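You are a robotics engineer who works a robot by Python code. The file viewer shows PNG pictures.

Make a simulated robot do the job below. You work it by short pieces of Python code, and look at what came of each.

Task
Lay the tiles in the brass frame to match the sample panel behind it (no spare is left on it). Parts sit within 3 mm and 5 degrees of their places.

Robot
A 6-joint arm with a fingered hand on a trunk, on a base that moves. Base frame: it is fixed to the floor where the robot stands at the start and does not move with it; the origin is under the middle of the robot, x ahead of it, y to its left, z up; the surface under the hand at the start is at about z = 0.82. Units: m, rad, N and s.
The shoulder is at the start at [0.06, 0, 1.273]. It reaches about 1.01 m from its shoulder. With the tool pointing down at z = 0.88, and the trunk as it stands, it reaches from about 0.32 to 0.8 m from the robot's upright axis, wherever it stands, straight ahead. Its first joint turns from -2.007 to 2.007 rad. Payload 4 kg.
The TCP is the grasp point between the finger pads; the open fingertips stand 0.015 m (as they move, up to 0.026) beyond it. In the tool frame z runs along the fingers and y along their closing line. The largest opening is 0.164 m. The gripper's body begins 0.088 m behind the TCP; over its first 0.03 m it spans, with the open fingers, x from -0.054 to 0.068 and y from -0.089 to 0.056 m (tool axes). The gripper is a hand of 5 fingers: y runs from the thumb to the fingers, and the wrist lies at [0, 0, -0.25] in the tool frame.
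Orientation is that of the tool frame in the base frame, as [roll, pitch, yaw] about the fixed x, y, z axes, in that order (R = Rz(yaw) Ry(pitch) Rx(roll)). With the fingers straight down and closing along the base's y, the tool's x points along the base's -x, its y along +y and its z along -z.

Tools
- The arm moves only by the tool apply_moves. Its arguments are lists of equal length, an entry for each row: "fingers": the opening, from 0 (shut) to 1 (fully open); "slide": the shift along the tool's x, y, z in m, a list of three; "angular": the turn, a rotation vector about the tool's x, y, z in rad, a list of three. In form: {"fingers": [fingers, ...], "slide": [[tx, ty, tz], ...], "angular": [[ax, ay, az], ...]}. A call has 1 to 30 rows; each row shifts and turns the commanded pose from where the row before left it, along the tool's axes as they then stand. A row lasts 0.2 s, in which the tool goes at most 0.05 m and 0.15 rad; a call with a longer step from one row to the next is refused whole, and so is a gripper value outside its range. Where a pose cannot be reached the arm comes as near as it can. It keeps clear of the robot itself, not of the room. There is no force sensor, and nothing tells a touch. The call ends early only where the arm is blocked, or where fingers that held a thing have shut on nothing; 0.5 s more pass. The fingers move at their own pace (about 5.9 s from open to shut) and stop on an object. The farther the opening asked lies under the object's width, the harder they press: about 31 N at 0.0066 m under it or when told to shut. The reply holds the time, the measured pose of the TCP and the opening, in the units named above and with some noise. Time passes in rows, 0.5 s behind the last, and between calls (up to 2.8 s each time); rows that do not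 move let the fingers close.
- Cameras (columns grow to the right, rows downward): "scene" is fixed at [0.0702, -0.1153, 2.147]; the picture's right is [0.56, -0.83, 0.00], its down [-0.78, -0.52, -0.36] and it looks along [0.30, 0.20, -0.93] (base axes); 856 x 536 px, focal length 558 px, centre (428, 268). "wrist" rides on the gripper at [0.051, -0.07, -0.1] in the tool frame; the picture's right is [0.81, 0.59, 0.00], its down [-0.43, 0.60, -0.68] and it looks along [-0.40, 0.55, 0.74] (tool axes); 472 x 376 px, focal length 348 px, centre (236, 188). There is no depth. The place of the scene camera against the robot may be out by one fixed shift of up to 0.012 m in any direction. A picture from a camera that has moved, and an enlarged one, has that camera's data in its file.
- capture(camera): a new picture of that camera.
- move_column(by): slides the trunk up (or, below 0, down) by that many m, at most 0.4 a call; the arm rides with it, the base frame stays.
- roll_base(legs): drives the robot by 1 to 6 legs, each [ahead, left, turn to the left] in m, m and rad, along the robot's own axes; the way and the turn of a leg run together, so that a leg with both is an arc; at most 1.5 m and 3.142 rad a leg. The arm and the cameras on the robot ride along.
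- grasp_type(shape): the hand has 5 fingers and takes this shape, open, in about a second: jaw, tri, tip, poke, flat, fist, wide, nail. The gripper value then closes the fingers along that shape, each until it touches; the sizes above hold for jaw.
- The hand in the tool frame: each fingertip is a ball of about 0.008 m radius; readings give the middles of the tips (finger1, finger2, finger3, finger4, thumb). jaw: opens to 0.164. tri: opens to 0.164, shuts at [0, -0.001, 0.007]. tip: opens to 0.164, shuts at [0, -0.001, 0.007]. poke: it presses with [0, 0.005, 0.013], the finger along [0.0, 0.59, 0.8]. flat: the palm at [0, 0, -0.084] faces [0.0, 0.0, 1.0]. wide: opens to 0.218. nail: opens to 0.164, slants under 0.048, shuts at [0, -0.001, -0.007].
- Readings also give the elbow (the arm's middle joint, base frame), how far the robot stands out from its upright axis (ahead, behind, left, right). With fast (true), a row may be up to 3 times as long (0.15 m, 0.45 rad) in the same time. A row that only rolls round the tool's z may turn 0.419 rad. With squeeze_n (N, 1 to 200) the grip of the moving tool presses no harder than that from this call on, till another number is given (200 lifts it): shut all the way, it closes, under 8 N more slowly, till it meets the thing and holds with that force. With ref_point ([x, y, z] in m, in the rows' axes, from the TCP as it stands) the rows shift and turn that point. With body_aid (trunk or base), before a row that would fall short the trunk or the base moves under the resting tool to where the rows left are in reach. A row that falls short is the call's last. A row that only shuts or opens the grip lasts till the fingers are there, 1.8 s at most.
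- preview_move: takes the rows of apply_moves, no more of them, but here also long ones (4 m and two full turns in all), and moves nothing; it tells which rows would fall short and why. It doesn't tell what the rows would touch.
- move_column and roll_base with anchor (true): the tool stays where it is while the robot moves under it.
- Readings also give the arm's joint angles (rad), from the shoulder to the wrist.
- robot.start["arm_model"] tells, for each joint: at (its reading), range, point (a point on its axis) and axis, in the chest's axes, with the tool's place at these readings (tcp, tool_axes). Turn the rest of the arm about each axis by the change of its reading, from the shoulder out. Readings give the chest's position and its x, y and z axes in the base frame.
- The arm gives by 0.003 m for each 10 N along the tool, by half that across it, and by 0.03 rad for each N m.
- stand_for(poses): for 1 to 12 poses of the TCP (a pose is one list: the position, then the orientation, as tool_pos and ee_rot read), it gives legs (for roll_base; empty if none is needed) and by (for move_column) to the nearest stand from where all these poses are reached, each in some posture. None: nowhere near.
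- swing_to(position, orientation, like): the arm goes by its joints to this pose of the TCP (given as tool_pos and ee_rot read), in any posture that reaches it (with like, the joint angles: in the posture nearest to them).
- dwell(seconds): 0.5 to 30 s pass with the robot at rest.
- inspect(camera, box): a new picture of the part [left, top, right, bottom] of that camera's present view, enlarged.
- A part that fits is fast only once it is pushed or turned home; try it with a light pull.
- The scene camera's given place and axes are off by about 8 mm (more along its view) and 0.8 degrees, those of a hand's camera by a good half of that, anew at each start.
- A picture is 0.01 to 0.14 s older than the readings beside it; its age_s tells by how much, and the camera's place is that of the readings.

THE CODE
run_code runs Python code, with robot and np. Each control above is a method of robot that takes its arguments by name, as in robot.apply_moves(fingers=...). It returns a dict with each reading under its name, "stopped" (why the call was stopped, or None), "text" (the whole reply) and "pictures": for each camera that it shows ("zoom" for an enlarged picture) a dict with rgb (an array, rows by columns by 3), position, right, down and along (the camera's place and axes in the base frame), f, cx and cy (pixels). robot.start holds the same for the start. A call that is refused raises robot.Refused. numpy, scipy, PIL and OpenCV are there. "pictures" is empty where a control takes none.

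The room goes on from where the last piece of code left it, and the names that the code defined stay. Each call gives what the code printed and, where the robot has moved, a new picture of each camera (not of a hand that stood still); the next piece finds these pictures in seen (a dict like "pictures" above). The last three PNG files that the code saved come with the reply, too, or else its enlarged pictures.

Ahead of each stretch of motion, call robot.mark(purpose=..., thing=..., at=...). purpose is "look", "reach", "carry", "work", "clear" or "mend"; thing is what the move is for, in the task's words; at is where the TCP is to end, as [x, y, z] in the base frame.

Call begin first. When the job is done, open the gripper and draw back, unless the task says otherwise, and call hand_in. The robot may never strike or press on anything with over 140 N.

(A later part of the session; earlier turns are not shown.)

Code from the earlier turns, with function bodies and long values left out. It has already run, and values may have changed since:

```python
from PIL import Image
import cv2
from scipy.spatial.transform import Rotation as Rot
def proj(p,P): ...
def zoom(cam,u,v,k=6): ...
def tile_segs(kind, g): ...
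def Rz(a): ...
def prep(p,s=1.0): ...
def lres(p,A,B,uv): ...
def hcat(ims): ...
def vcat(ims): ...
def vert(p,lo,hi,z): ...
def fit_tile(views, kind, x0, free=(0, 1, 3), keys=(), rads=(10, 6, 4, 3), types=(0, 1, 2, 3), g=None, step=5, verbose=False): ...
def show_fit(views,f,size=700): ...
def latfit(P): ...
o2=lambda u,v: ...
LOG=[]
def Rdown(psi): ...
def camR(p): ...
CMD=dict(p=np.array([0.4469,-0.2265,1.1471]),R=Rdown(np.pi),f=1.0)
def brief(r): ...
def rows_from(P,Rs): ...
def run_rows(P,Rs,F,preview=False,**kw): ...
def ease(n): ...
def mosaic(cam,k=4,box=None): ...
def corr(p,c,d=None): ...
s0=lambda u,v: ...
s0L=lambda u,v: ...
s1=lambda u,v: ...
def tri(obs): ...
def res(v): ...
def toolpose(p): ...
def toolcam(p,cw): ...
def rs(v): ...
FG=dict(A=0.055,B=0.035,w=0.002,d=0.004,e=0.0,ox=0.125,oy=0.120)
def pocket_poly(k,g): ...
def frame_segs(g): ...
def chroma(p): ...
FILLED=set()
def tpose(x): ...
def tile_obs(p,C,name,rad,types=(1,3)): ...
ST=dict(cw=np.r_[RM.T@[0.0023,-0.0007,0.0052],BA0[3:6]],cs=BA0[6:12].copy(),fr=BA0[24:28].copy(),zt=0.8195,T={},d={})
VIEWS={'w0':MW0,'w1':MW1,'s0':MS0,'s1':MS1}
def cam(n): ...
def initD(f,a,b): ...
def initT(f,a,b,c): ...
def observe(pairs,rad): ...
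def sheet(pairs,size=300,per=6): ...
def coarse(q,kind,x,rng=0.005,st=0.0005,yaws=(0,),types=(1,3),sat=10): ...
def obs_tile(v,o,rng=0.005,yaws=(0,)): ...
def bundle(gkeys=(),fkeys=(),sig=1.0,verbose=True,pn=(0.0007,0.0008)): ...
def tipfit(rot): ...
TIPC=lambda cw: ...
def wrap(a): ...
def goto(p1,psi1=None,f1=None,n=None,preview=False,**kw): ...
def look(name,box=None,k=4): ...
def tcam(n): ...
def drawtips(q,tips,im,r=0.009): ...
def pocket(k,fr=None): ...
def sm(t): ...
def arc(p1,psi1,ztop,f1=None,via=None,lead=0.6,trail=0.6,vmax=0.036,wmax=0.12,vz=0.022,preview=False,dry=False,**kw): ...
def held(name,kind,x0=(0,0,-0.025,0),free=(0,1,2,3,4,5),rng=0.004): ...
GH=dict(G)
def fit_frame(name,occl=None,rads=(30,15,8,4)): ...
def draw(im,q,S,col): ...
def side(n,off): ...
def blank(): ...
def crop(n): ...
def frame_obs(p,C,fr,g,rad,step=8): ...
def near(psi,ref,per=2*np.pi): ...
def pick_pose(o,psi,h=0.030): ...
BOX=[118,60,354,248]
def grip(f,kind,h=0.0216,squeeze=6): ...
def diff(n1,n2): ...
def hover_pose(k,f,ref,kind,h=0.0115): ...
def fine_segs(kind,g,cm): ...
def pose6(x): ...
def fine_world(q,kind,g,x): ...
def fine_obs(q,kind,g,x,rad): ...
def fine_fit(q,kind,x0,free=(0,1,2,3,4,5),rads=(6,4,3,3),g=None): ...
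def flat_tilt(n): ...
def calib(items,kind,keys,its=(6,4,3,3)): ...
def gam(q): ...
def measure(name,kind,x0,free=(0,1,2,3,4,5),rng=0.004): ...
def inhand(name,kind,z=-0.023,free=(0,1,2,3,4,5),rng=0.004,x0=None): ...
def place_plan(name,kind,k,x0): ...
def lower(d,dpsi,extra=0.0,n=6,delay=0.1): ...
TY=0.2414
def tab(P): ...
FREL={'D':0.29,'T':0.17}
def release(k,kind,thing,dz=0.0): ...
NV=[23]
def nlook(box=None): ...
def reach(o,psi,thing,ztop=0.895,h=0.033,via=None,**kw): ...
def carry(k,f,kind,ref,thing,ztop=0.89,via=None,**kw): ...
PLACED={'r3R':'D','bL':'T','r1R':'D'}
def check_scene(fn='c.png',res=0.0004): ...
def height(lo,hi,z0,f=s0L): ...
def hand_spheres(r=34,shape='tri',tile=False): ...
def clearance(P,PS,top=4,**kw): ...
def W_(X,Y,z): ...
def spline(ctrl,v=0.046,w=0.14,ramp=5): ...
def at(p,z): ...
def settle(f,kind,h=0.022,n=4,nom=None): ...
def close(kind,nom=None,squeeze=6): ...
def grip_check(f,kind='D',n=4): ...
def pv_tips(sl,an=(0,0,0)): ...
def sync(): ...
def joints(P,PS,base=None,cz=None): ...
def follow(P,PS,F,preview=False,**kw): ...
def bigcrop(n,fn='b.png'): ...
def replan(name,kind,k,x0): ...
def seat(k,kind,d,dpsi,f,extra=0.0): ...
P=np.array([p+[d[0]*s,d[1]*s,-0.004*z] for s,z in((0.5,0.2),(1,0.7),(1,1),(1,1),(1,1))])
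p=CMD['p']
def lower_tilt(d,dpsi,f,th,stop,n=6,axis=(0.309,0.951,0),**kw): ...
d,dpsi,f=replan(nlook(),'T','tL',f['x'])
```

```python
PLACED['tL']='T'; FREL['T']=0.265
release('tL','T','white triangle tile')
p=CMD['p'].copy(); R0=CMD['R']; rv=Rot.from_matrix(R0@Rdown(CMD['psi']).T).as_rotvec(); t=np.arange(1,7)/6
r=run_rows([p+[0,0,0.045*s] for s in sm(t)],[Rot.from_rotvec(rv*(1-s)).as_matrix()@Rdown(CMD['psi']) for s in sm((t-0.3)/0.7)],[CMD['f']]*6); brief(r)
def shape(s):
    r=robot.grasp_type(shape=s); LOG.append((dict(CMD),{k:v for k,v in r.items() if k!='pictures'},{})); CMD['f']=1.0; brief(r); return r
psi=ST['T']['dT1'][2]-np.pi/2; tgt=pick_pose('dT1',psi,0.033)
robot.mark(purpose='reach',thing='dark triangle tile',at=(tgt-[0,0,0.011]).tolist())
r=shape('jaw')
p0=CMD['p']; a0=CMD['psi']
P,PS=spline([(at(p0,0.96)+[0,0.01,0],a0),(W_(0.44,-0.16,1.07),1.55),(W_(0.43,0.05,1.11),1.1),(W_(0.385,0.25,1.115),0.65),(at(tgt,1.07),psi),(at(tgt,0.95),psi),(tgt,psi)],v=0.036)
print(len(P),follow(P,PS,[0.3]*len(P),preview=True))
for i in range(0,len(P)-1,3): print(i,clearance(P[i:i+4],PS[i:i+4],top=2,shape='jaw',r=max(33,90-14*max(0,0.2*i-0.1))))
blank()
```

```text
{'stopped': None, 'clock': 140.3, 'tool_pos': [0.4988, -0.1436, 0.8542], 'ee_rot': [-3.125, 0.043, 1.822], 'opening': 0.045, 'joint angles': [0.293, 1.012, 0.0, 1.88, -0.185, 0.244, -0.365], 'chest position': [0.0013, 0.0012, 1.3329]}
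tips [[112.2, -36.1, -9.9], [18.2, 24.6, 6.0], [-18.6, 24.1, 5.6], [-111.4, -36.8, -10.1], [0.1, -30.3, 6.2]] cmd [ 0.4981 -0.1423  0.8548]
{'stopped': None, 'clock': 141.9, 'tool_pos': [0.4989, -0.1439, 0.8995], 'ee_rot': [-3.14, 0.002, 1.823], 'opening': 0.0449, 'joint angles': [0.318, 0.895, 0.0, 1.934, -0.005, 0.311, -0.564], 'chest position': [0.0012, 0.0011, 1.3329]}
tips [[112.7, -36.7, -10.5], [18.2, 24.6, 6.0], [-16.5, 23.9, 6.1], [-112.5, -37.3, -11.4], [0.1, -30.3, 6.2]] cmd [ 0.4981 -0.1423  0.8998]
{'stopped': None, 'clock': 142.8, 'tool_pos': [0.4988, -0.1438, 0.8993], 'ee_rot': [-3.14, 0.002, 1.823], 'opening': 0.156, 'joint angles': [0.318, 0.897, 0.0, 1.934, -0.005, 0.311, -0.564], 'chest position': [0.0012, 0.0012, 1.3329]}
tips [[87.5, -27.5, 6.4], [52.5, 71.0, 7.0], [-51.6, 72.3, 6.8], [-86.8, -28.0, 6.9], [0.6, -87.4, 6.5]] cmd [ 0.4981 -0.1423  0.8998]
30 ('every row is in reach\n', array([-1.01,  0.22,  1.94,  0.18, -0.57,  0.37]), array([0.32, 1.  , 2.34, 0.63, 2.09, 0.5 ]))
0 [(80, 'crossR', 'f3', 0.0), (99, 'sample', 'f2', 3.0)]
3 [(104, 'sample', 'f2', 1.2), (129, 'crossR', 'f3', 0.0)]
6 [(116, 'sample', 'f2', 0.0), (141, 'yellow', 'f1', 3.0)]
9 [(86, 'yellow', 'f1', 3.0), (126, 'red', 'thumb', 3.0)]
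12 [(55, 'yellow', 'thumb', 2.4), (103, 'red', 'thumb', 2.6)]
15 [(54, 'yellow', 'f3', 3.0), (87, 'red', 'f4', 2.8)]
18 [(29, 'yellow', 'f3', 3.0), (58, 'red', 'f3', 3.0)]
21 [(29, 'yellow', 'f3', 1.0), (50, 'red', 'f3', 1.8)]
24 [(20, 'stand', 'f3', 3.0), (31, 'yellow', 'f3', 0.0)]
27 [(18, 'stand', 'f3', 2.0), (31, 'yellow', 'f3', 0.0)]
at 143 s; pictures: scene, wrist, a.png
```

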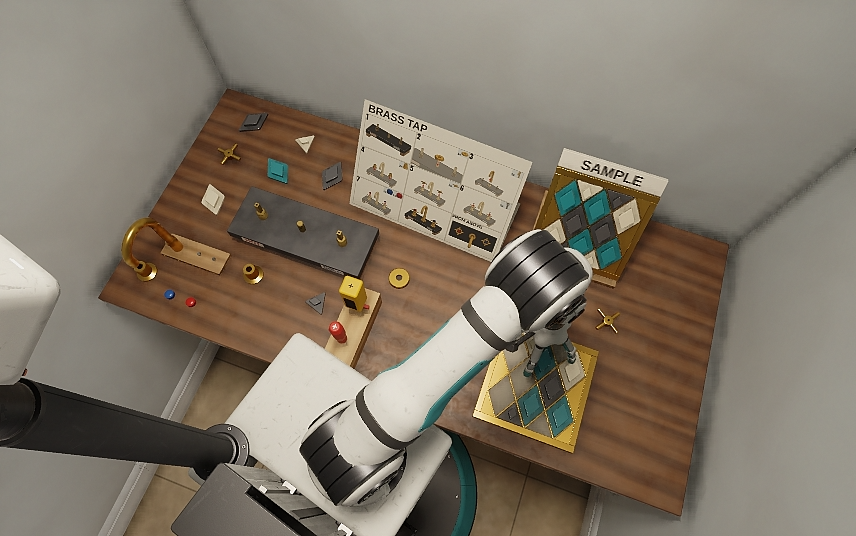

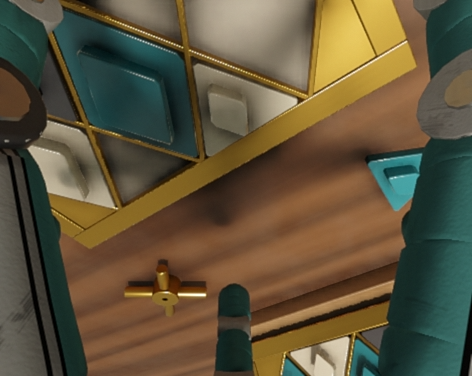

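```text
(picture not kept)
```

```python
o_=W_(0,0.02,0)
P,PS=spline([(at(p0,0.96)+[0,0.01,0],a0),(W_(0.44,-0.16,1.07),1.55),(W_(0.43,0.05,1.11),1.1),(W_(0.385,0.26,1.115),0.65),(at(tgt,1.07)+o_,psi),(at(tgt,0.95)+o_/2,psi),(tgt,psi)],v=0.0368)
print(len(P))
r=follow(P,PS,[0.30]*len(P),squeeze_n=20)
n=nlook(); Image.fromarray(cv2.resize(gam(VIEWS[n])['rgb'],None,fx=0.6,fy=0.6,interpolation=cv2.INTER_AREA)).save('b.png')
f=inhand(n,'T',-0.033,(0,1,2,3)); q=check_scene()
```

```text
29
{'stopped': None, 'clock': 149.2, 'tool_pos': [0.2891, 0.3621, 0.8537], 'ee_rot': [3.139, 0.002, 0.491], 'opening': 0.0481, 'joint angles': [-1.005, 0.99, 0.0, 1.974, -0.005, 0.18, 2.089], 'chest position': [0.0014, 0.0037, 1.3342]}
tips [[31.3, -9.6, 6.3], [19.6, 25.7, 5.7], [-19.4, 25.6, 6.6], [-30.8, -10.3, 7.0], [0.1, -32.1, 6.8]] cmd [0.288  0.3621 0.8511]
w57 cam-derived tcp [0.2878 0.3625 0.8525] minus cmd [-0.2  0.3  1.5] [-4.9  1.4 -1. ]
tile in hand [  -2.6   -1.1  -34.9 1573.7    0.     0. ] 0.73 254 183
fine [  -2.3   -0.6  -34.1 1582.7    3.6   -3.5] 0.68 518 366
r3R off mm [-0.6  0.3] deg 0.0 0.3 232
bL off mm [-0.1  1.9] deg -0.0 0.14 142
r1R off mm [0.1 0.5] deg 0.2 0.39 223
r1M off mm [0.3 1.1] deg 0.2 0.3 220
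r2R off mm [-0.4 -0.9] deg 0.3 0.31 214
r3M off mm [0.8 0. ] deg -0.3 0.44 231
tL off mm [-0.1  0.5] deg 0.8 0.16 137
at 149 s; pictures: scene, wrist, b.png, a.png, c.png
```

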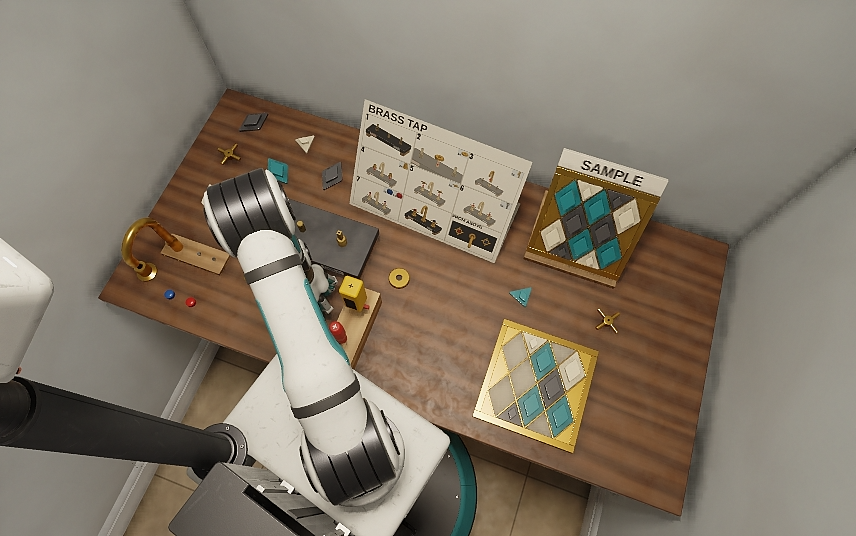

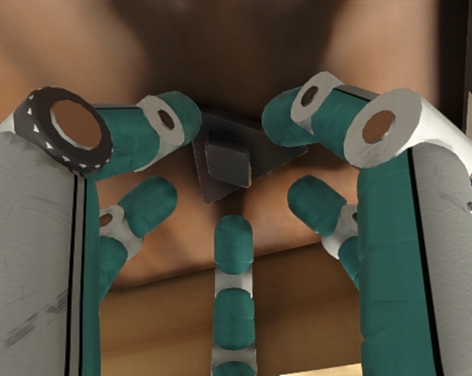

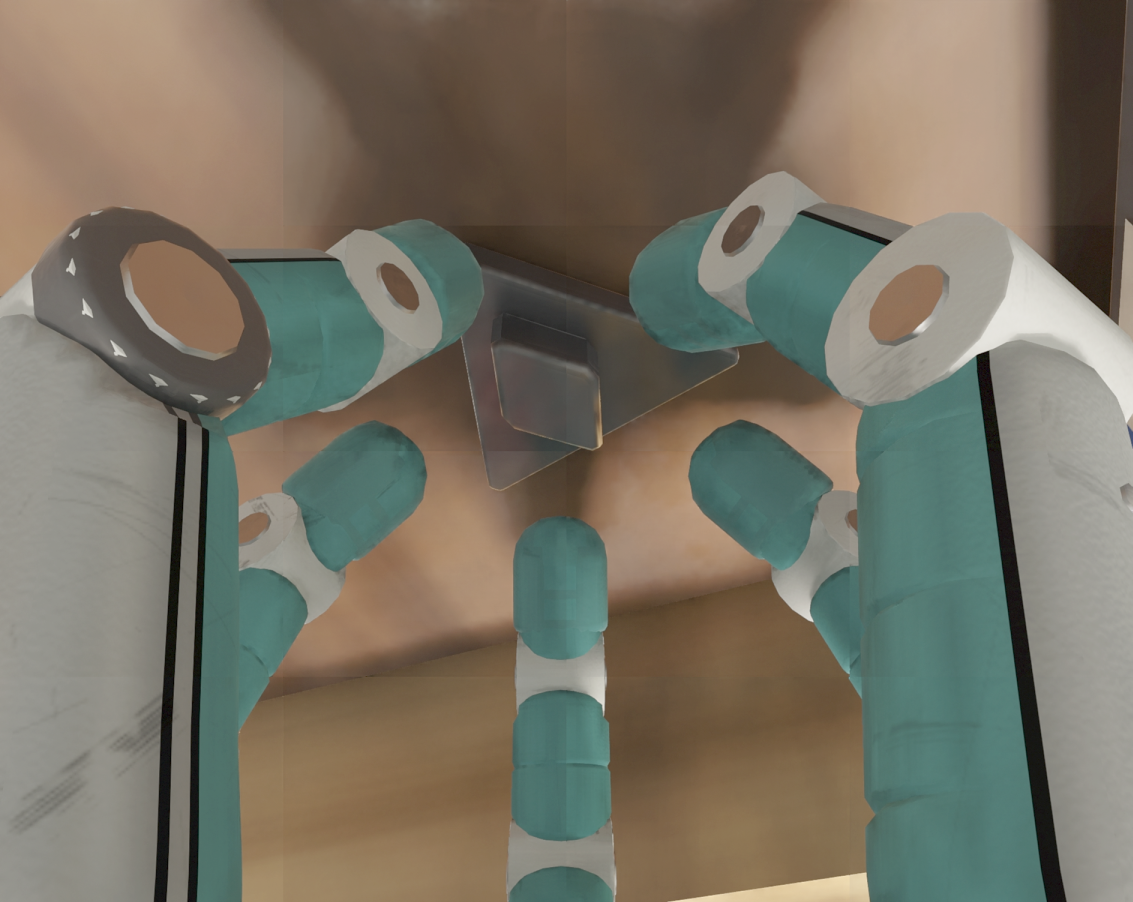

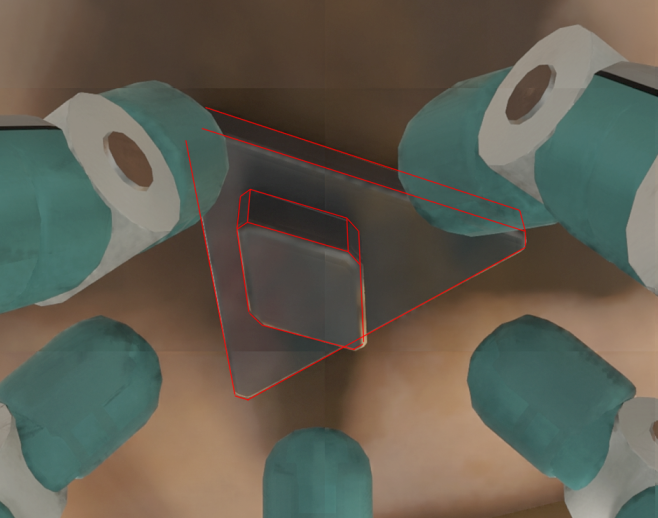

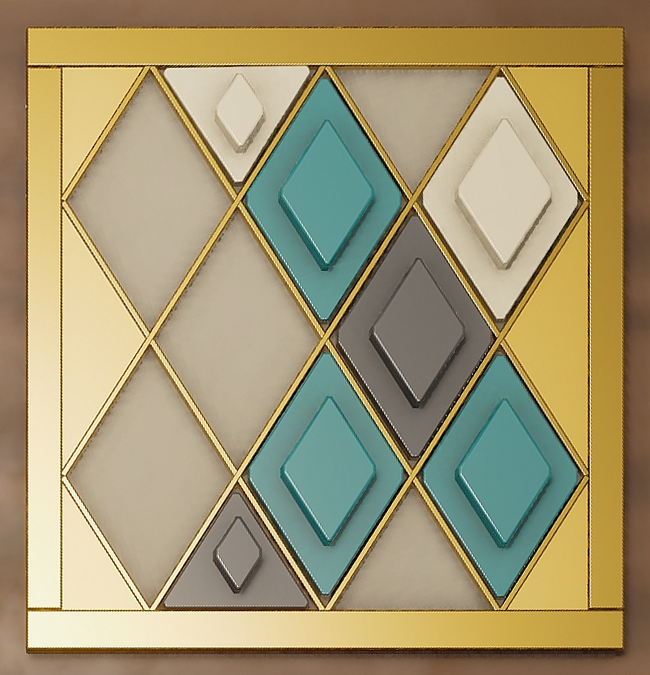

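```python
_tcam=tcam
def tcam(n):
    q=_tcam(n); rd=VIEWS[n].get('read')
    if rd and rd['shape']=='jaw':
        m=q['mask'].astype(np.uint8).copy(); c=proj(q,np.array(rd['fingertips'][0])*[1,-1,-1]); cv2.line(m,tuple(c.astype(int)),(int(c[0])+500,int(c[1])+10),1,225); q['mask']=m>0
    return q
f=settle(f,'T',0.022)
if not -0.0229<f['x'][2]<-0.0210 or abs(f['x'][0])>0.0014: f=settle(f,'T',n=2)
assert -0.0231<f['x'][2]<-0.0208
r,f=close('T',squeeze=6)
```

```text
{'stopped': None, 'clock': 150.3, 'tool_pos': [0.2873, 0.3599, 0.8392], 'ee_rot': [3.139, 0.004, 0.5], 'opening': 0.0481, 'joint angles': [-1.007, 1.025, 0.0, 1.958, -0.007, 0.161, 2.084], 'chest position': [0.0015, 0.0037, 1.3342]}
tips [[31.3, -9.6, 6.3], [19.6, 25.7, 5.7], [-19.4, 25.6, 6.6], [-30.8, -10.3, 7.0], [0.1, -32.1, 6.8]] cmd [0.2869 0.3601 0.839 ]
w58 cam-derived tcp [0.2866 0.3607 0.8391] minus cmd [-0.2  0.5  0.1] [-5.8  2.1 -3.2]
tile in hand [  -0.2   -0.6  -21.3 1566.2    0.     0. ] 0.65 281 202
fine [   0.1   -0.2  -20.4 1565.2    4.    -4.6] 0.48 597 464
{'stopped': None, 'clock': 150.9, 'tool_pos': [0.2884, 0.36, 0.8402], 'ee_rot': [3.139, 0.004, 0.5], 'opening': 0.0482, 'joint angles': [-1.005, 1.025, 0.0, 1.957, -0.005, 0.164, 2.08], 'chest position': [0.0015, 0.0037, 1.3342]}
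tips [[31.3, -9.6, 6.3], [19.6, 25.7, 5.7], [-19.4, 25.6, 6.6], [-30.8, -10.3, 7.0], [0.1, -32.1, 6.8]] cmd [0.2876 0.3596 0.8406]
w59 cam-derived tcp [0.2878 0.362  0.8399] minus cmd [ 0.2  2.4 -0.7] [-5.7  0.7 -2.2]
tile in hand [  -1.3   -0.3  -21.5 1563.6    0.     0. ] 0.65 282 204
fine [  -1.     0.1  -20.6 1562.5    4.7   -3.4] 0.48 600 462
Traceback (most recent call last):
  File "code72", line 10, in <module>
    assert -0.0231<f['x'][2]<-0.0208
           ^^^^^^^^^^^^^^^^^^^^^^^^^
AssertionError
at 151 s; pictures: scene, wrist, a.png
```

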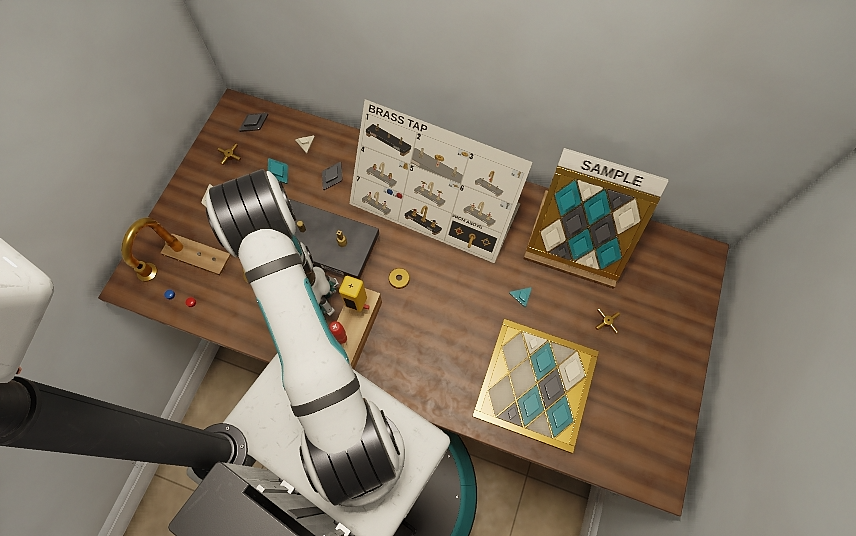

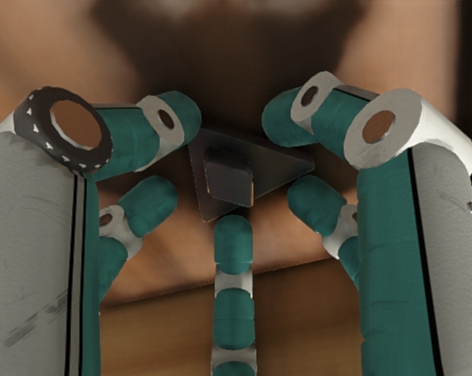

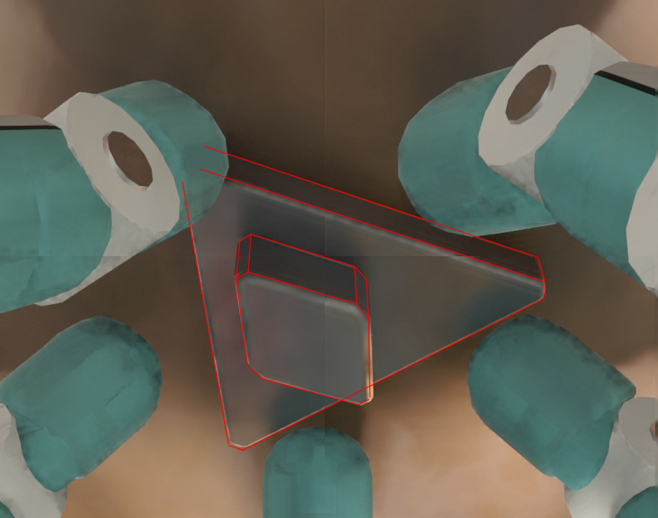

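```python
p=CMD['p']+[0,0,0.0013]
r=follow(np.array([p]*4),[CMD['psi']]*4,[CMD['f'],0,0,0],squeeze_n=6)
n=nlook(); f=inhand(n,'T')
```

```text
{'stopped': None, 'clock': 153.3, 'tool_pos': [0.287, 0.3596, 0.8422], 'ee_rot': [3.139, 0.004, 0.5], 'opening': 0.0321, 'joint angles': [-1.004, 1.019, 0.0, 1.962, 0.0, 0.164, 2.073], 'chest position': [0.0014, 0.0036, 1.3342]}
tips [[19.4, -7.1, 7.8], [12.8, 23.1, 5.7], [-13.9, 23.3, 6.4], [-17.3, -5.5, 6.5], [-0.3, -25.7, 7.2]] cmd [0.2876 0.3596 0.8419]
w60 cam-derived tcp [0.2869 0.3612 0.8417] minus cmd [-0.7  1.6 -0.2] [-4.8  3.9 -2.7]
tile in hand [   1.4    1.7  -21.3 1608.8   46.4  -16.7] 0.78 182 129
fine [   1.2    1.5  -21.8 1603.6   37.8  -11.3] 0.29 335 268
at 153 s; pictures: scene, wrist, a.png
```

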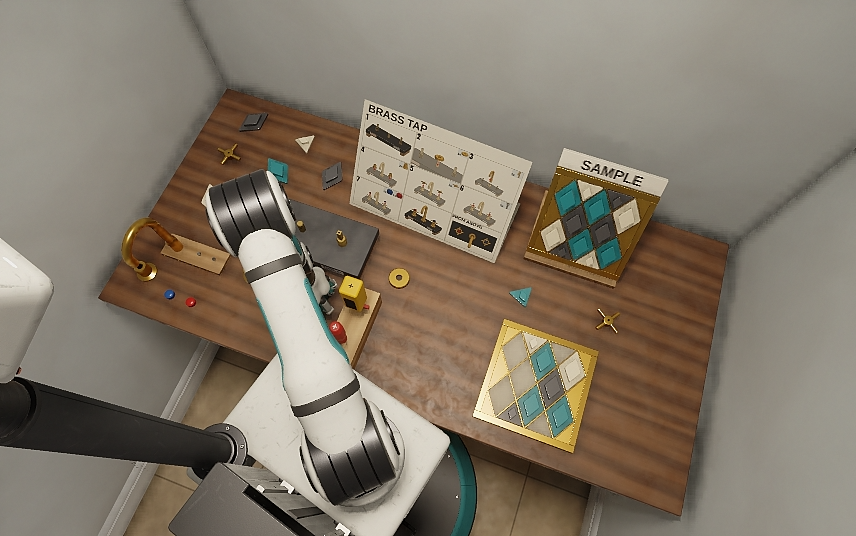

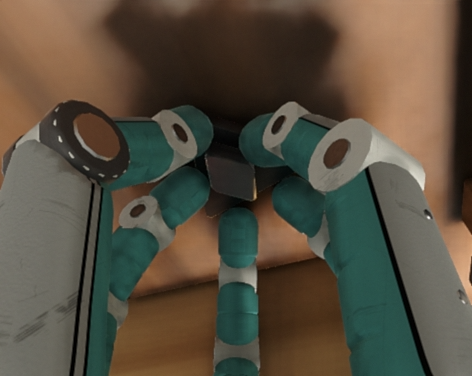

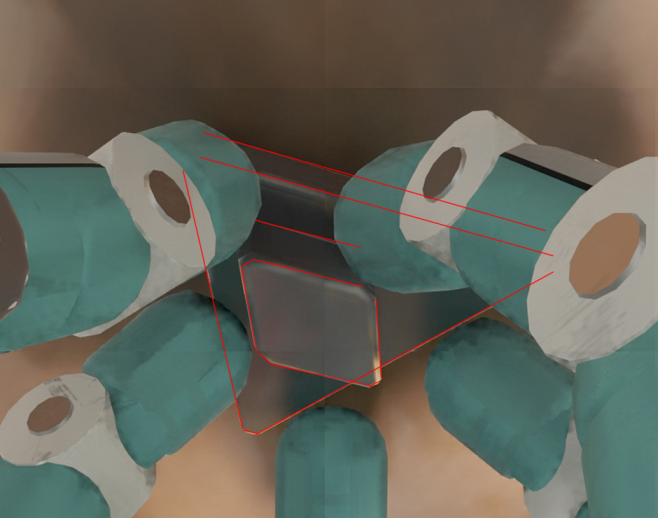

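```python
robot.mark(purpose='carry',thing='dark triangle tile',at=(pocket('tR')[0]+[0,0,0.0225]).tolist())
p=CMD['p']; r=follow(np.array([p+[0,0,z] for z in(0.002,0.006,0.010,0.012)]),[CMD['psi']]*4,[0]*4)
n2=nlook(BOX); f2=inhand(n2,'T',x0=f['x']); print(((f2['x']-f['x'])*1e3).round(1)); diff(n,n2)
```

```text
{'stopped': None, 'clock': 154.5, 'tool_pos': [0.2871, 0.3595, 0.8547], 'ee_rot': [3.139, 0.004, 0.5], 'opening': 0.0324, 'joint angles': [-1.007, 0.986, 0.0, 1.983, -0.007, 0.176, 2.082], 'chest position': [0.0014, 0.0037, 1.3342]}
tips [[19.4, -7.1, 7.8], [13.7, 22.8, 5.8], [-13.9, 24.4, 5.7], [-17.3, -5.5, 6.5], [-0.3, -25.7, 7.2]] cmd [0.2876 0.3596 0.8539]
w61 cam-derived tcp [0.2866 0.3608 0.855 ] minus cmd [-1.   1.1  1.1] [-4.9  0.7 -5.7]
tile in hand [   1.4    1.7  -21.4 1605.4   51.1  -19.7] 0.78 169 125
fine [   1.3    1.4  -21.7 1603.1   29.6  -16.5] 0.4 336 265
[ 0.1 -0.1  0.1 -0.4 -8.1 -5.3]
at 155 s; pictures: scene, wrist, a.png, b.png
```

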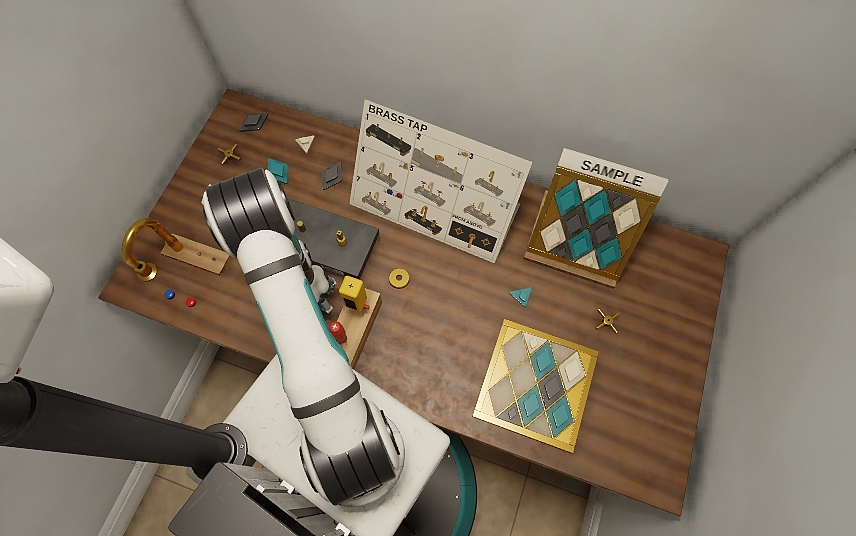

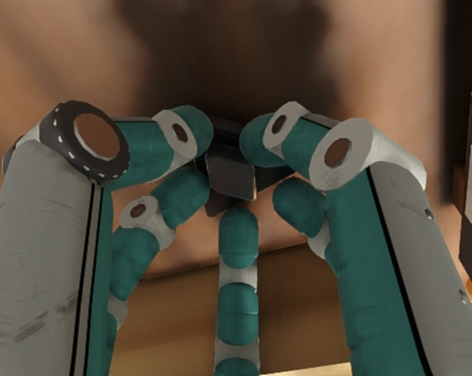

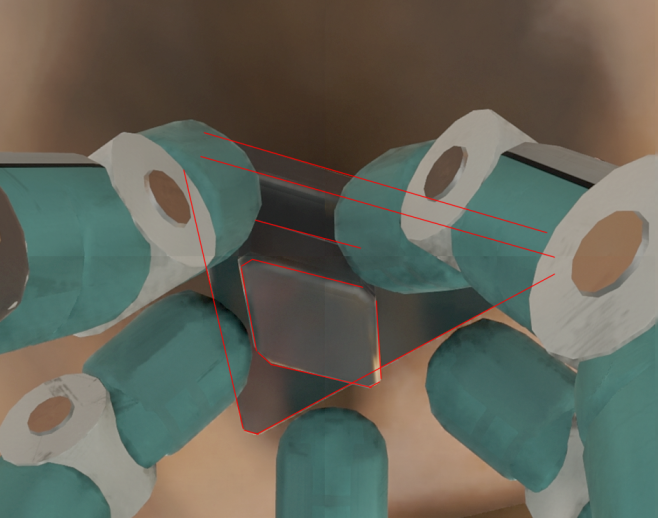

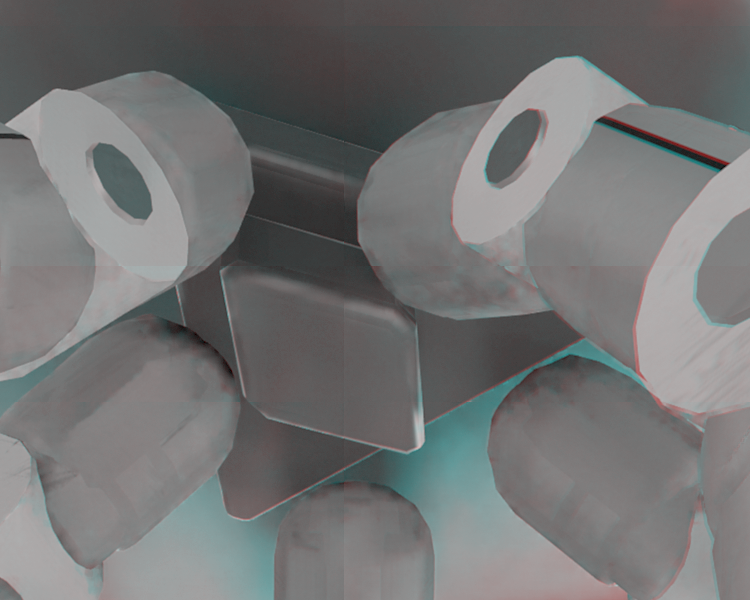

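```python
f=f2; tgt,psi=hover_pose('tR',f,1.8,'T',0.014); p0=CMD['p']; a0=CMD['psi']
P,PS=spline([(at(p0,0.95)+o_/2,a0),(at(p0,1.07)+o_,a0),(W_(0.385,0.26,1.12),0.65),(W_(0.43,0.03,1.115),1.1),(W_(0.445,-0.25,1.06),1.6),(at(tgt,0.95),psi),(tgt,psi)],v=0.043)
cl=clearance(P,PS,r=28,shape='jaw',tile=True); print(len(P),cl); assert cl[0][0]>15
r=follow(P,PS,[0]*len(P))
d,dpsi,f=place_plan(nlook(),'T','tR',f['x'])
```

```text
28 [(19, 'stand', 'f3', 0.0), (32, 'yellow', 'f3', 0.0), (38, 'tap', 'f1', 0.0), (51, 'red', 'f3', 0.0)]
{'stopped': None, 'clock': 160.9, 'tool_pos': [0.512, -0.2141, 0.8659], 'ee_rot': [3.141, -0.004, 1.779], 'opening': 0.0328, 'joint angles': [0.445, 1.03, 0.0, 1.758, 0.01, 0.354, -0.665], 'chest position': [0.0013, 0.0003, 1.3352]}
tips [[19.4, -7.1, 7.8], [13.7, 22.8, 5.8], [-14.5, 22.9, 6.1], [-17.3, -5.5, 6.5], [-0.3, -25.7, 7.2]] cmd [ 0.5137 -0.2127  0.8664]
w62 cam-derived tcp [ 0.5123 -0.2126  0.8665] minus cmd [-1.4  0.1  0. ] [3.9 0.1 1. ]
tile in hand [   1.6    2.   -21.1 1609.4   44.2  -22.7] 0.51 165 129
fine [   1.4    1.6  -21.5 1603.1   29.4  -16.9] 0.39 327 247
frame minus map [ 0.4  0.1  0.4 -3.4] n 76 88 med 0.23
to seat: d mm [  2.1  -0.2 -13.4] dpsi -0.0043
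at 161 s; pictures: scene, wrist, a.png
```

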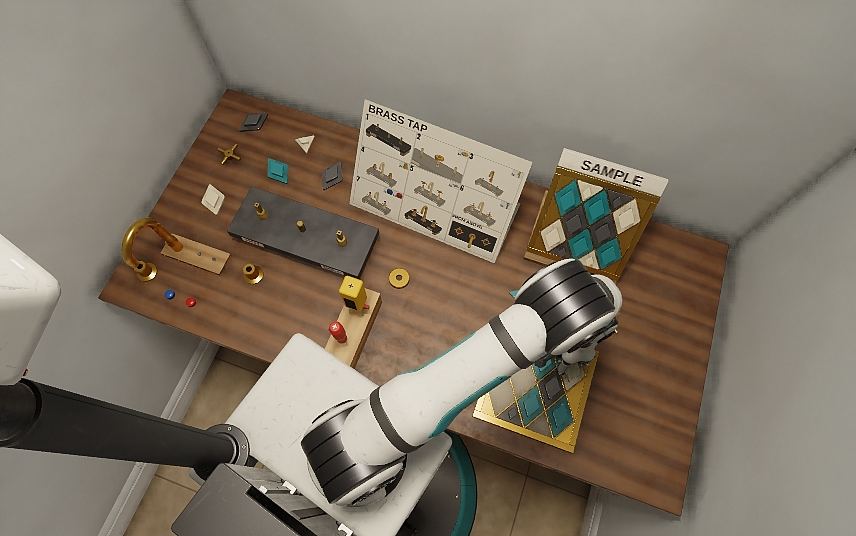

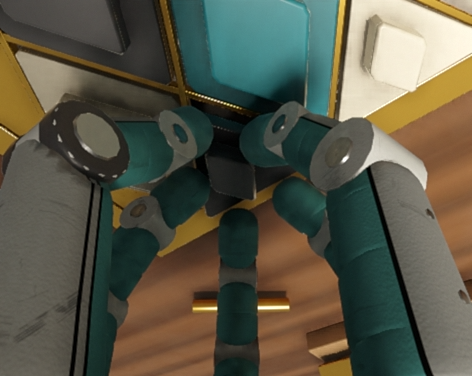

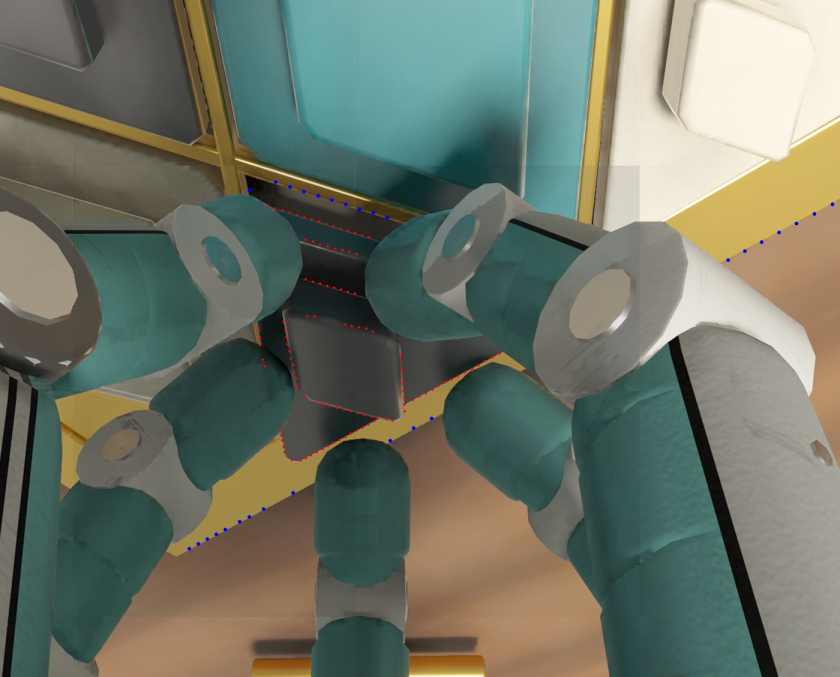

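```python
def frame_overlay(name,fr,fn='a.png',k=0.75):
    C=corr(VIEWS[name],ST['cw']); S,N,T,K=frame_segs(FG); S=(S@Rz(fr[3]).T+fr[:3])[T>=1]; im=gam(VIEWS[name])['rgb'].copy()
    for a,b in S:
        X=a+(b-a)*np.linspace(0,1,30)[:,None]; X=X[(X-C['position'])@C['along']>0.03]
        if len(X)>1: cv2.polylines(im,[np.round(proj(C,X)*8).astype(np.int32)],False,(0,0,255),1,cv2.LINE_AA,3)
    Image.fromarray(cv2.resize(im[:1100],None,fx=k,fy=k,interpolation=cv2.INTER_AREA)).save(fn)
def neighbours(name,fr,ks):
    p=VIEWS[name]; prep(p); C=corr(p,ST['cw'])
    for k in ks:
        c,yw=pocket(k,fr); kind=PLACED[k]
        g=fit_tile([C],kind,coarse(C,kind,np.r_[c,yw],0.003),free=(0,1,3),rads=(8,5,4),types=(1,2,3),step=8,g=GH)
        print(k,'off',(Rz(-TY)@(g['x'][:3]-c)*1e3).round(1)[:2],np.degrees(wrap(g['x'][3]-yw)).round(1),round(g['med'],2),g['n'])
n=f'w{NV[0]}'; fr,C=fit_frame(n,f); frame_overlay(n,fr); neighbours(n,fr,['r1M','tL','r2R'])
```

```text
frame minus map [ 0.4  0.1  0.4 -3.4] n 76 88 med 0.23
r1M off [-0.2  0.5] 0.4 0.71 297
tL off [0.1 0.2] 1.0 0.7 289
r2R off [ 0.3 -0.9] 0.3 0.44 254
at 161 s; pictures: a.png
```

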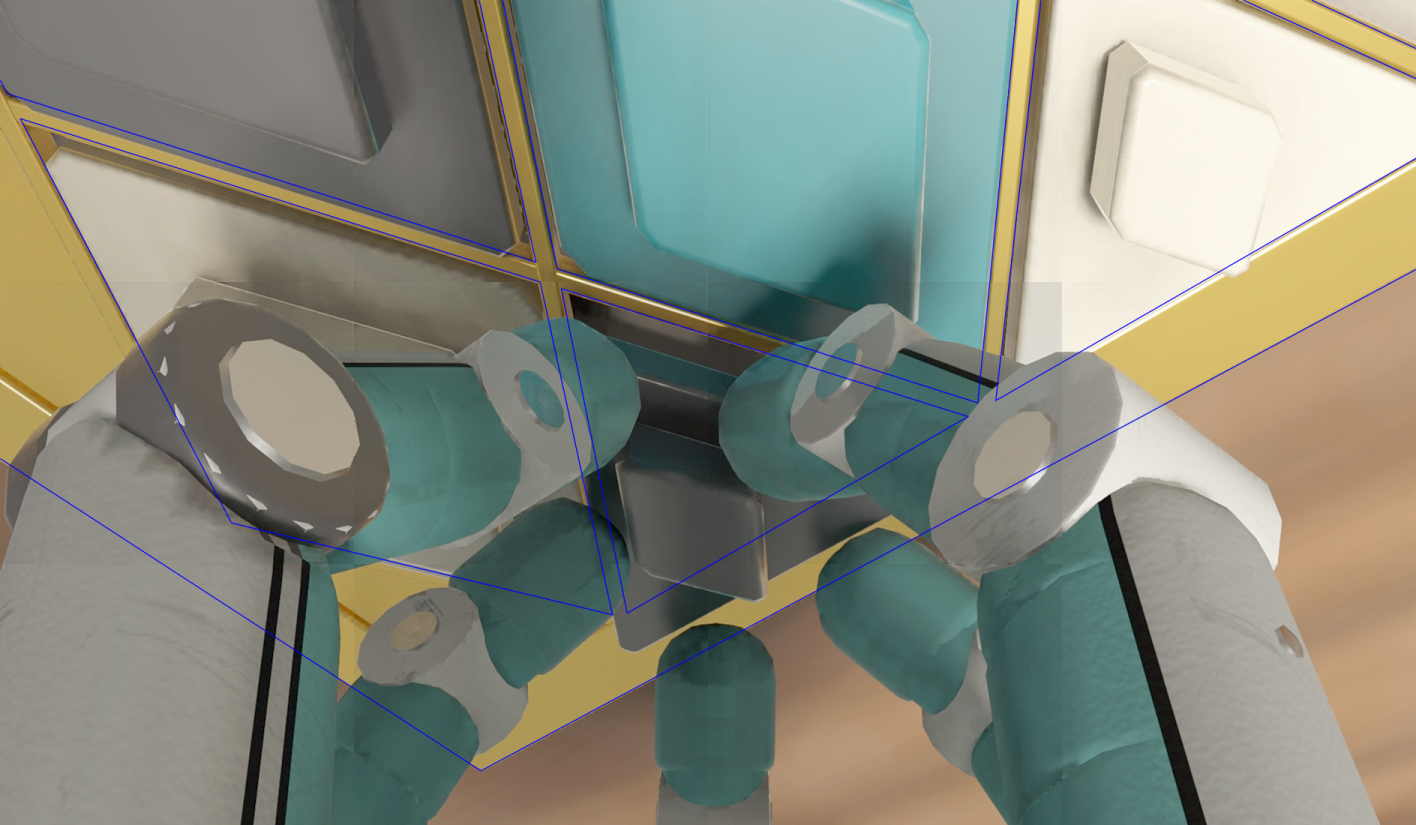

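```python
def stage(k,kind,d,dpsi,f,h=0.0068):
    lower(d+[0,0,h],dpsi,n=4,delay=0.0); return place_plan(nlook(),kind,k,f['x'])
d,dpsi,f=stage('tR','T',d,dpsi,f)
n=f'w{NV[0]}'; fr,C=fit_frame(n,f); frame_overlay(n,fr,k=0.6); neighbours(n,fr,['r1M','tL','r2R'])
```

```text
{'stopped': None, 'clock': 161.8, 'tool_pos': [0.5145, -0.2136, 0.8615], 'ee_rot': [3.141, -0.004, 1.779], 'opening': 0.0328, 'joint angles': [0.442, 1.042, 0.0, 1.744, 0.01, 0.356, -0.66], 'chest position': [0.0014, 0.0003, 1.3352]}
tips [[19.4, -7.1, 7.8], [13.7, 22.8, 5.8], [-13.5, 24.0, 5.4], [-17.3, -5.5, 6.5], [-0.3, -25.7, 7.2]] cmd [ 0.5158 -0.2129  0.8599]
w63 cam-derived tcp [ 0.5154 -0.2124  0.862 ] minus cmd [-0.4  0.6  2.1] [4.7 0.5 4. ]
tile in hand [   1.5    1.8  -21.5 1609.9   39.9  -23.7] 0.59 166 132
fine [   1.2    1.4  -21.9 1607.8   17.8  -23. ] 0.4 328 255
frame minus map [ 1.3 -0.3 -0.6 -0.8] n 70 82 med 0.22
to seat: d mm [-0.2 -0.5 -9.5] dpsi -0.0051
frame minus map [ 1.3 -0.3 -0.6 -0.8] n 70 82 med 0.22
r1M off [ 0.3 -0.1] 0.4 1.01 263
tL off [-0.1  0.1] 0.8 0.56 287
r2R off [-0.2 -0.9] 0.1 0.48 240
at 162 s; pictures: scene, wrist, a.png
```

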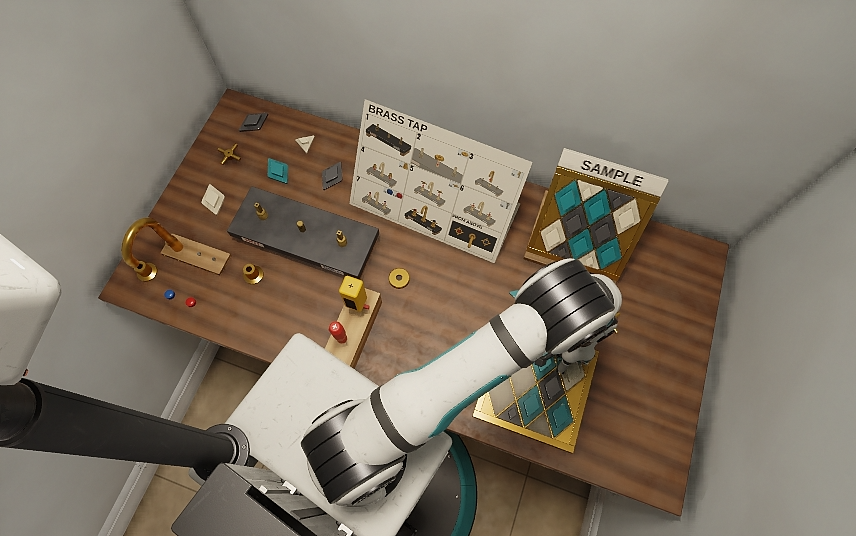

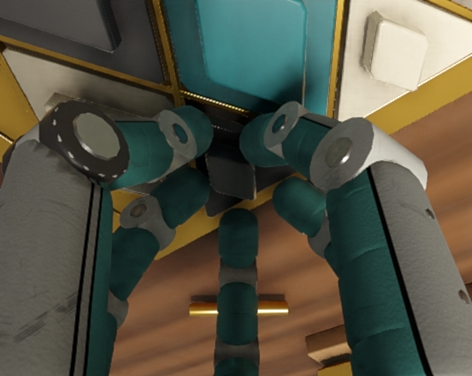

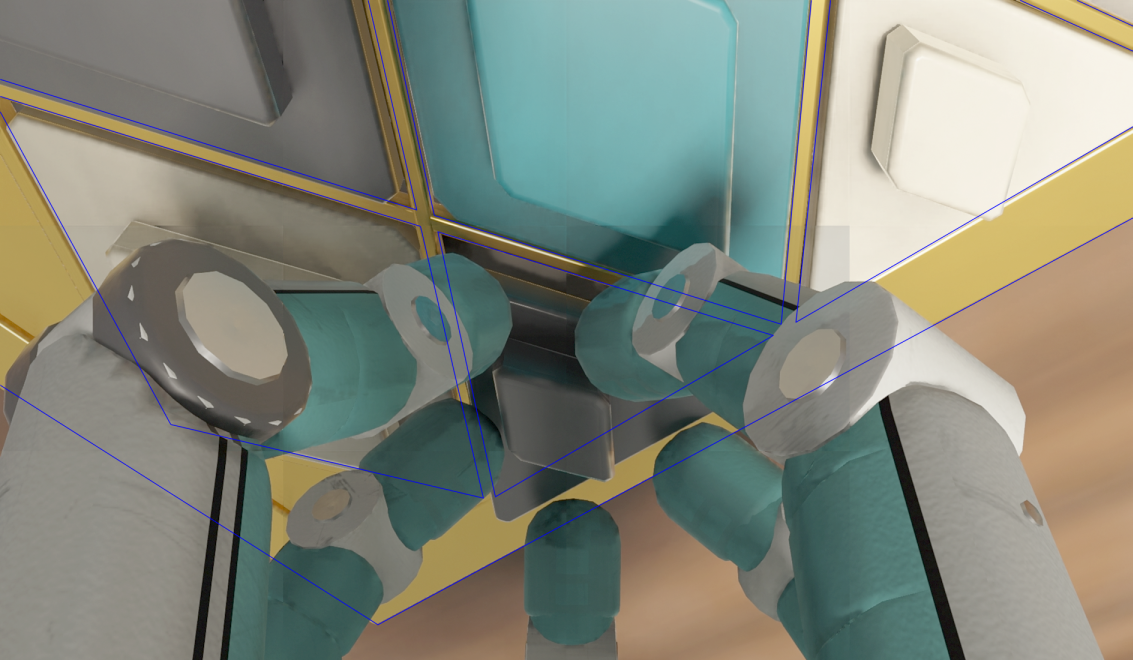

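```python
r=lower(d+[0,-0.0001,0.0012],0,n=4,delay=0.0); n=nlook(); d,dpsi,f=replan(n,'T','tR',f['x'])
fr,C=fit_frame(n,f); frame_overlay(n,fr,k=0.6); neighbours(n,fr,['r1M','tL','r2R'])
```

```text
{'stopped': None, 'clock': 162.9, 'tool_pos': [0.5161, -0.2153, 0.8539], 'ee_rot': [-3.141, -0.004, 1.781], 'opening': 0.0322, 'joint angles': [0.442, 1.065, 0.0, 1.726, 0.005, 0.353, -0.656], 'chest position': [0.0015, -0.0004, 1.334]}
tips [[19.5, -7.4, 7.4], [13.2, 21.1, 5.8], [-13.6, 23.3, 6.5], [-17.3, -5.5, 6.5], [-0.3, -22.3, 5.9]] cmd [ 0.5155 -0.2135  0.8515]
w64 cam-derived tcp [ 0.5157 -0.2132  0.8539] minus cmd [0.1 0.2 2.4] [2.3 1.7 3.6]
fine [   1.3    2.   -22.  1606.    -2.   -24. ] 0.38 260
frame minus map [ 1.  -0.4 -0.2 -5.8] n 54 58 med 0.14
to seat: d mm [-0.2 -0.1 -0.9] dpsi -0.008
frame minus map [ 1.  -0.4 -0.2 -5.8] n 54 58 med 0.14
r1M off [-0.1  0.5] 0.3 0.61 313
tL off [0.1 0.2] 0.8 1.05 287
r2R off [ 0.3 -0.9] 0.4 0.49 247
at 163 s; pictures: scene, wrist, b.png, a.png
```

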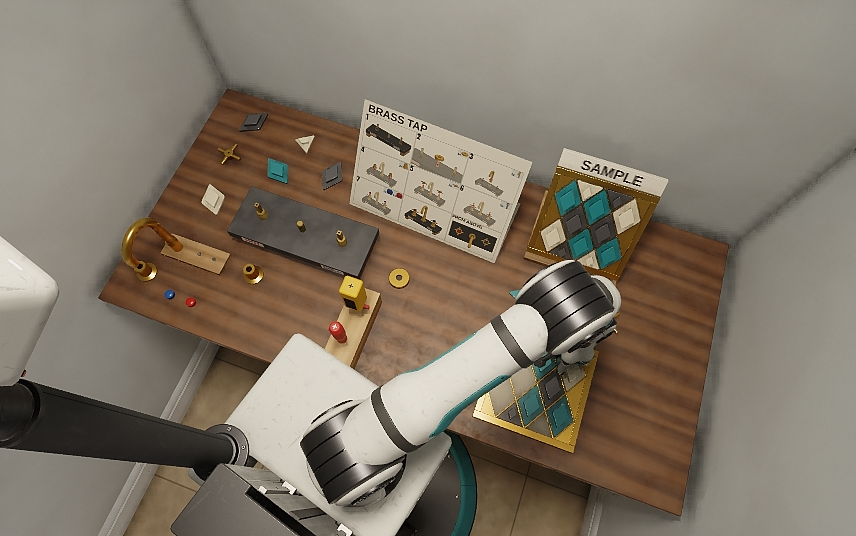

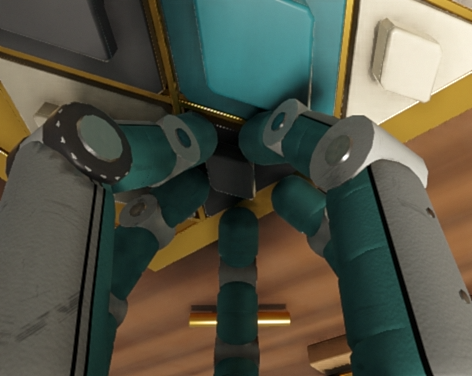

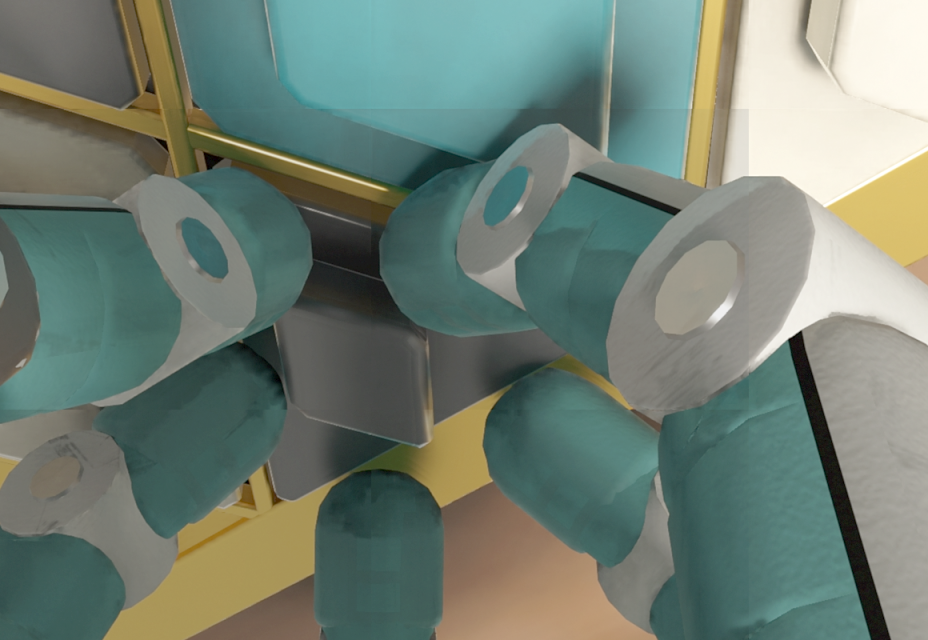

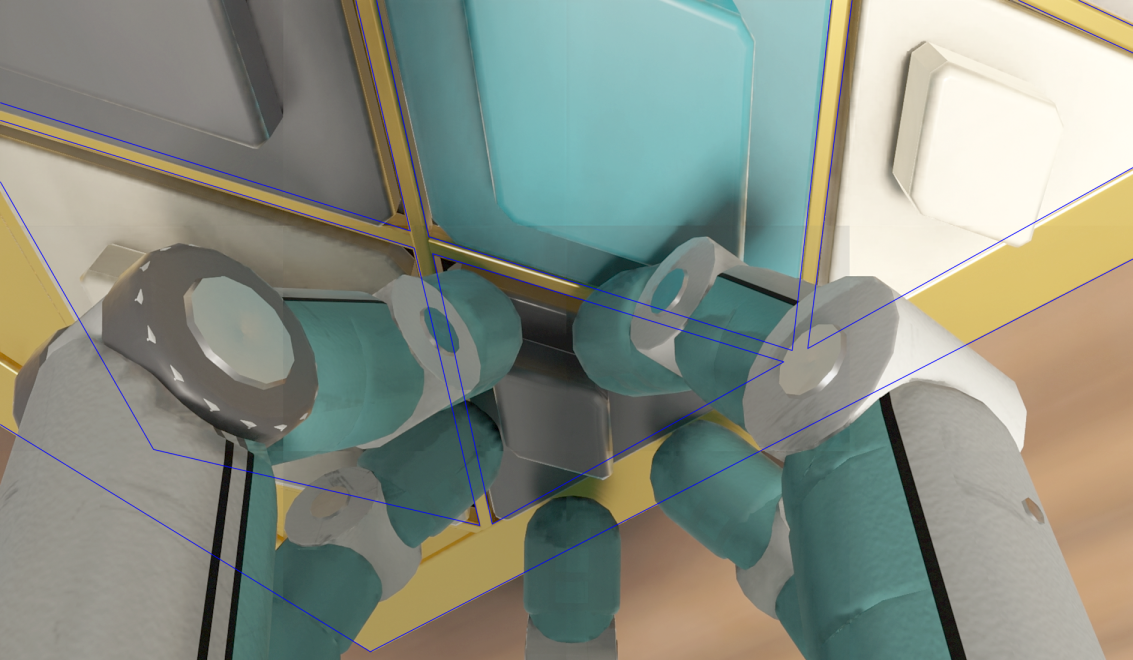

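```python
p=CMD['p'].copy(); robot.mark(purpose='clear',thing='dark triangle tile',at=(p+[0,0,0.035]).tolist())
zs=(0.0012,0.0026,0.0045,0.0075,0.012,0.019,0.028,0.035)
r=follow(np.array([p+[0,0,z] for z in zs]),[CMD['psi']]*8,[0.25]*8); FILLED.add('tR'); PLACED['tR']='T'
n=nlook(); fr,C=fit_frame(n); frame_overlay(n,fr,k=0.6); neighbours(n,fr,['r1M','tL','tR','r1R'])
poses=[]
for o,a in(('wT1',0.28),('dD2',0.141),('tD1',4.375),('wD1',0.907)): poses.append(list(pick_pose(o,a,0.022))+[np.pi,0,float(wrap(a))])
for k,a in(('bR',-1.33),('r2L',3.38),('r1L',3.38),('r3L',3.38)): poses.append(list(pocket(k)[0]+[0,0,0.022])+[np.pi,0,float(wrap(a))])
print(robot.stand_for(poses=[[float(x) for x in p] for p in poses])['text'])
p,_=zoom('scene',330,420,2.2); Image.fromarray(gam(p)['rgb']).save('b.png')
```

```text
{'stopped': None, 'clock': 165.0, 'tool_pos': [0.514, -0.2139, 0.8874], 'ee_rot': [3.141, -0.004, 1.779], 'opening': 0.0411, 'joint angles': [0.443, 0.979, 0.0, 1.782, 0.009, 0.382, -0.661], 'chest position': [0.0029, -0.0007, 1.3337]}
tips [[28.1, -8.9, 6.2], [17.5, 22.6, 7.4], [-17.1, 22.9, 7.1], [-30.5, -9.9, 6.8], [0.0, -28.6, 7.1]] cmd [ 0.5155 -0.2135  0.8865]
w65 cam-derived tcp [ 0.5155 -0.2132  0.8872] minus cmd [-0.   0.3  0.7] [ 1.9 -0.1  4.9]
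frame minus map [ 110.8  -88.3 -115.7    0.4] n 139 142 med 0.15
r1M off [-3.4  0.6] -0.8 1.22 67
tL off [-2.   3.1] 1.4 0.84 20
tR off [-2.4  0.4] 4.2 1.08 33
r1R off [-1.5 -2.6] 0.7 0.78 42
legs: [[0.0, 0.3, 0.0]]
by: -0.2
at 165 s; pictures: scene, wrist, a.png, b.png
```

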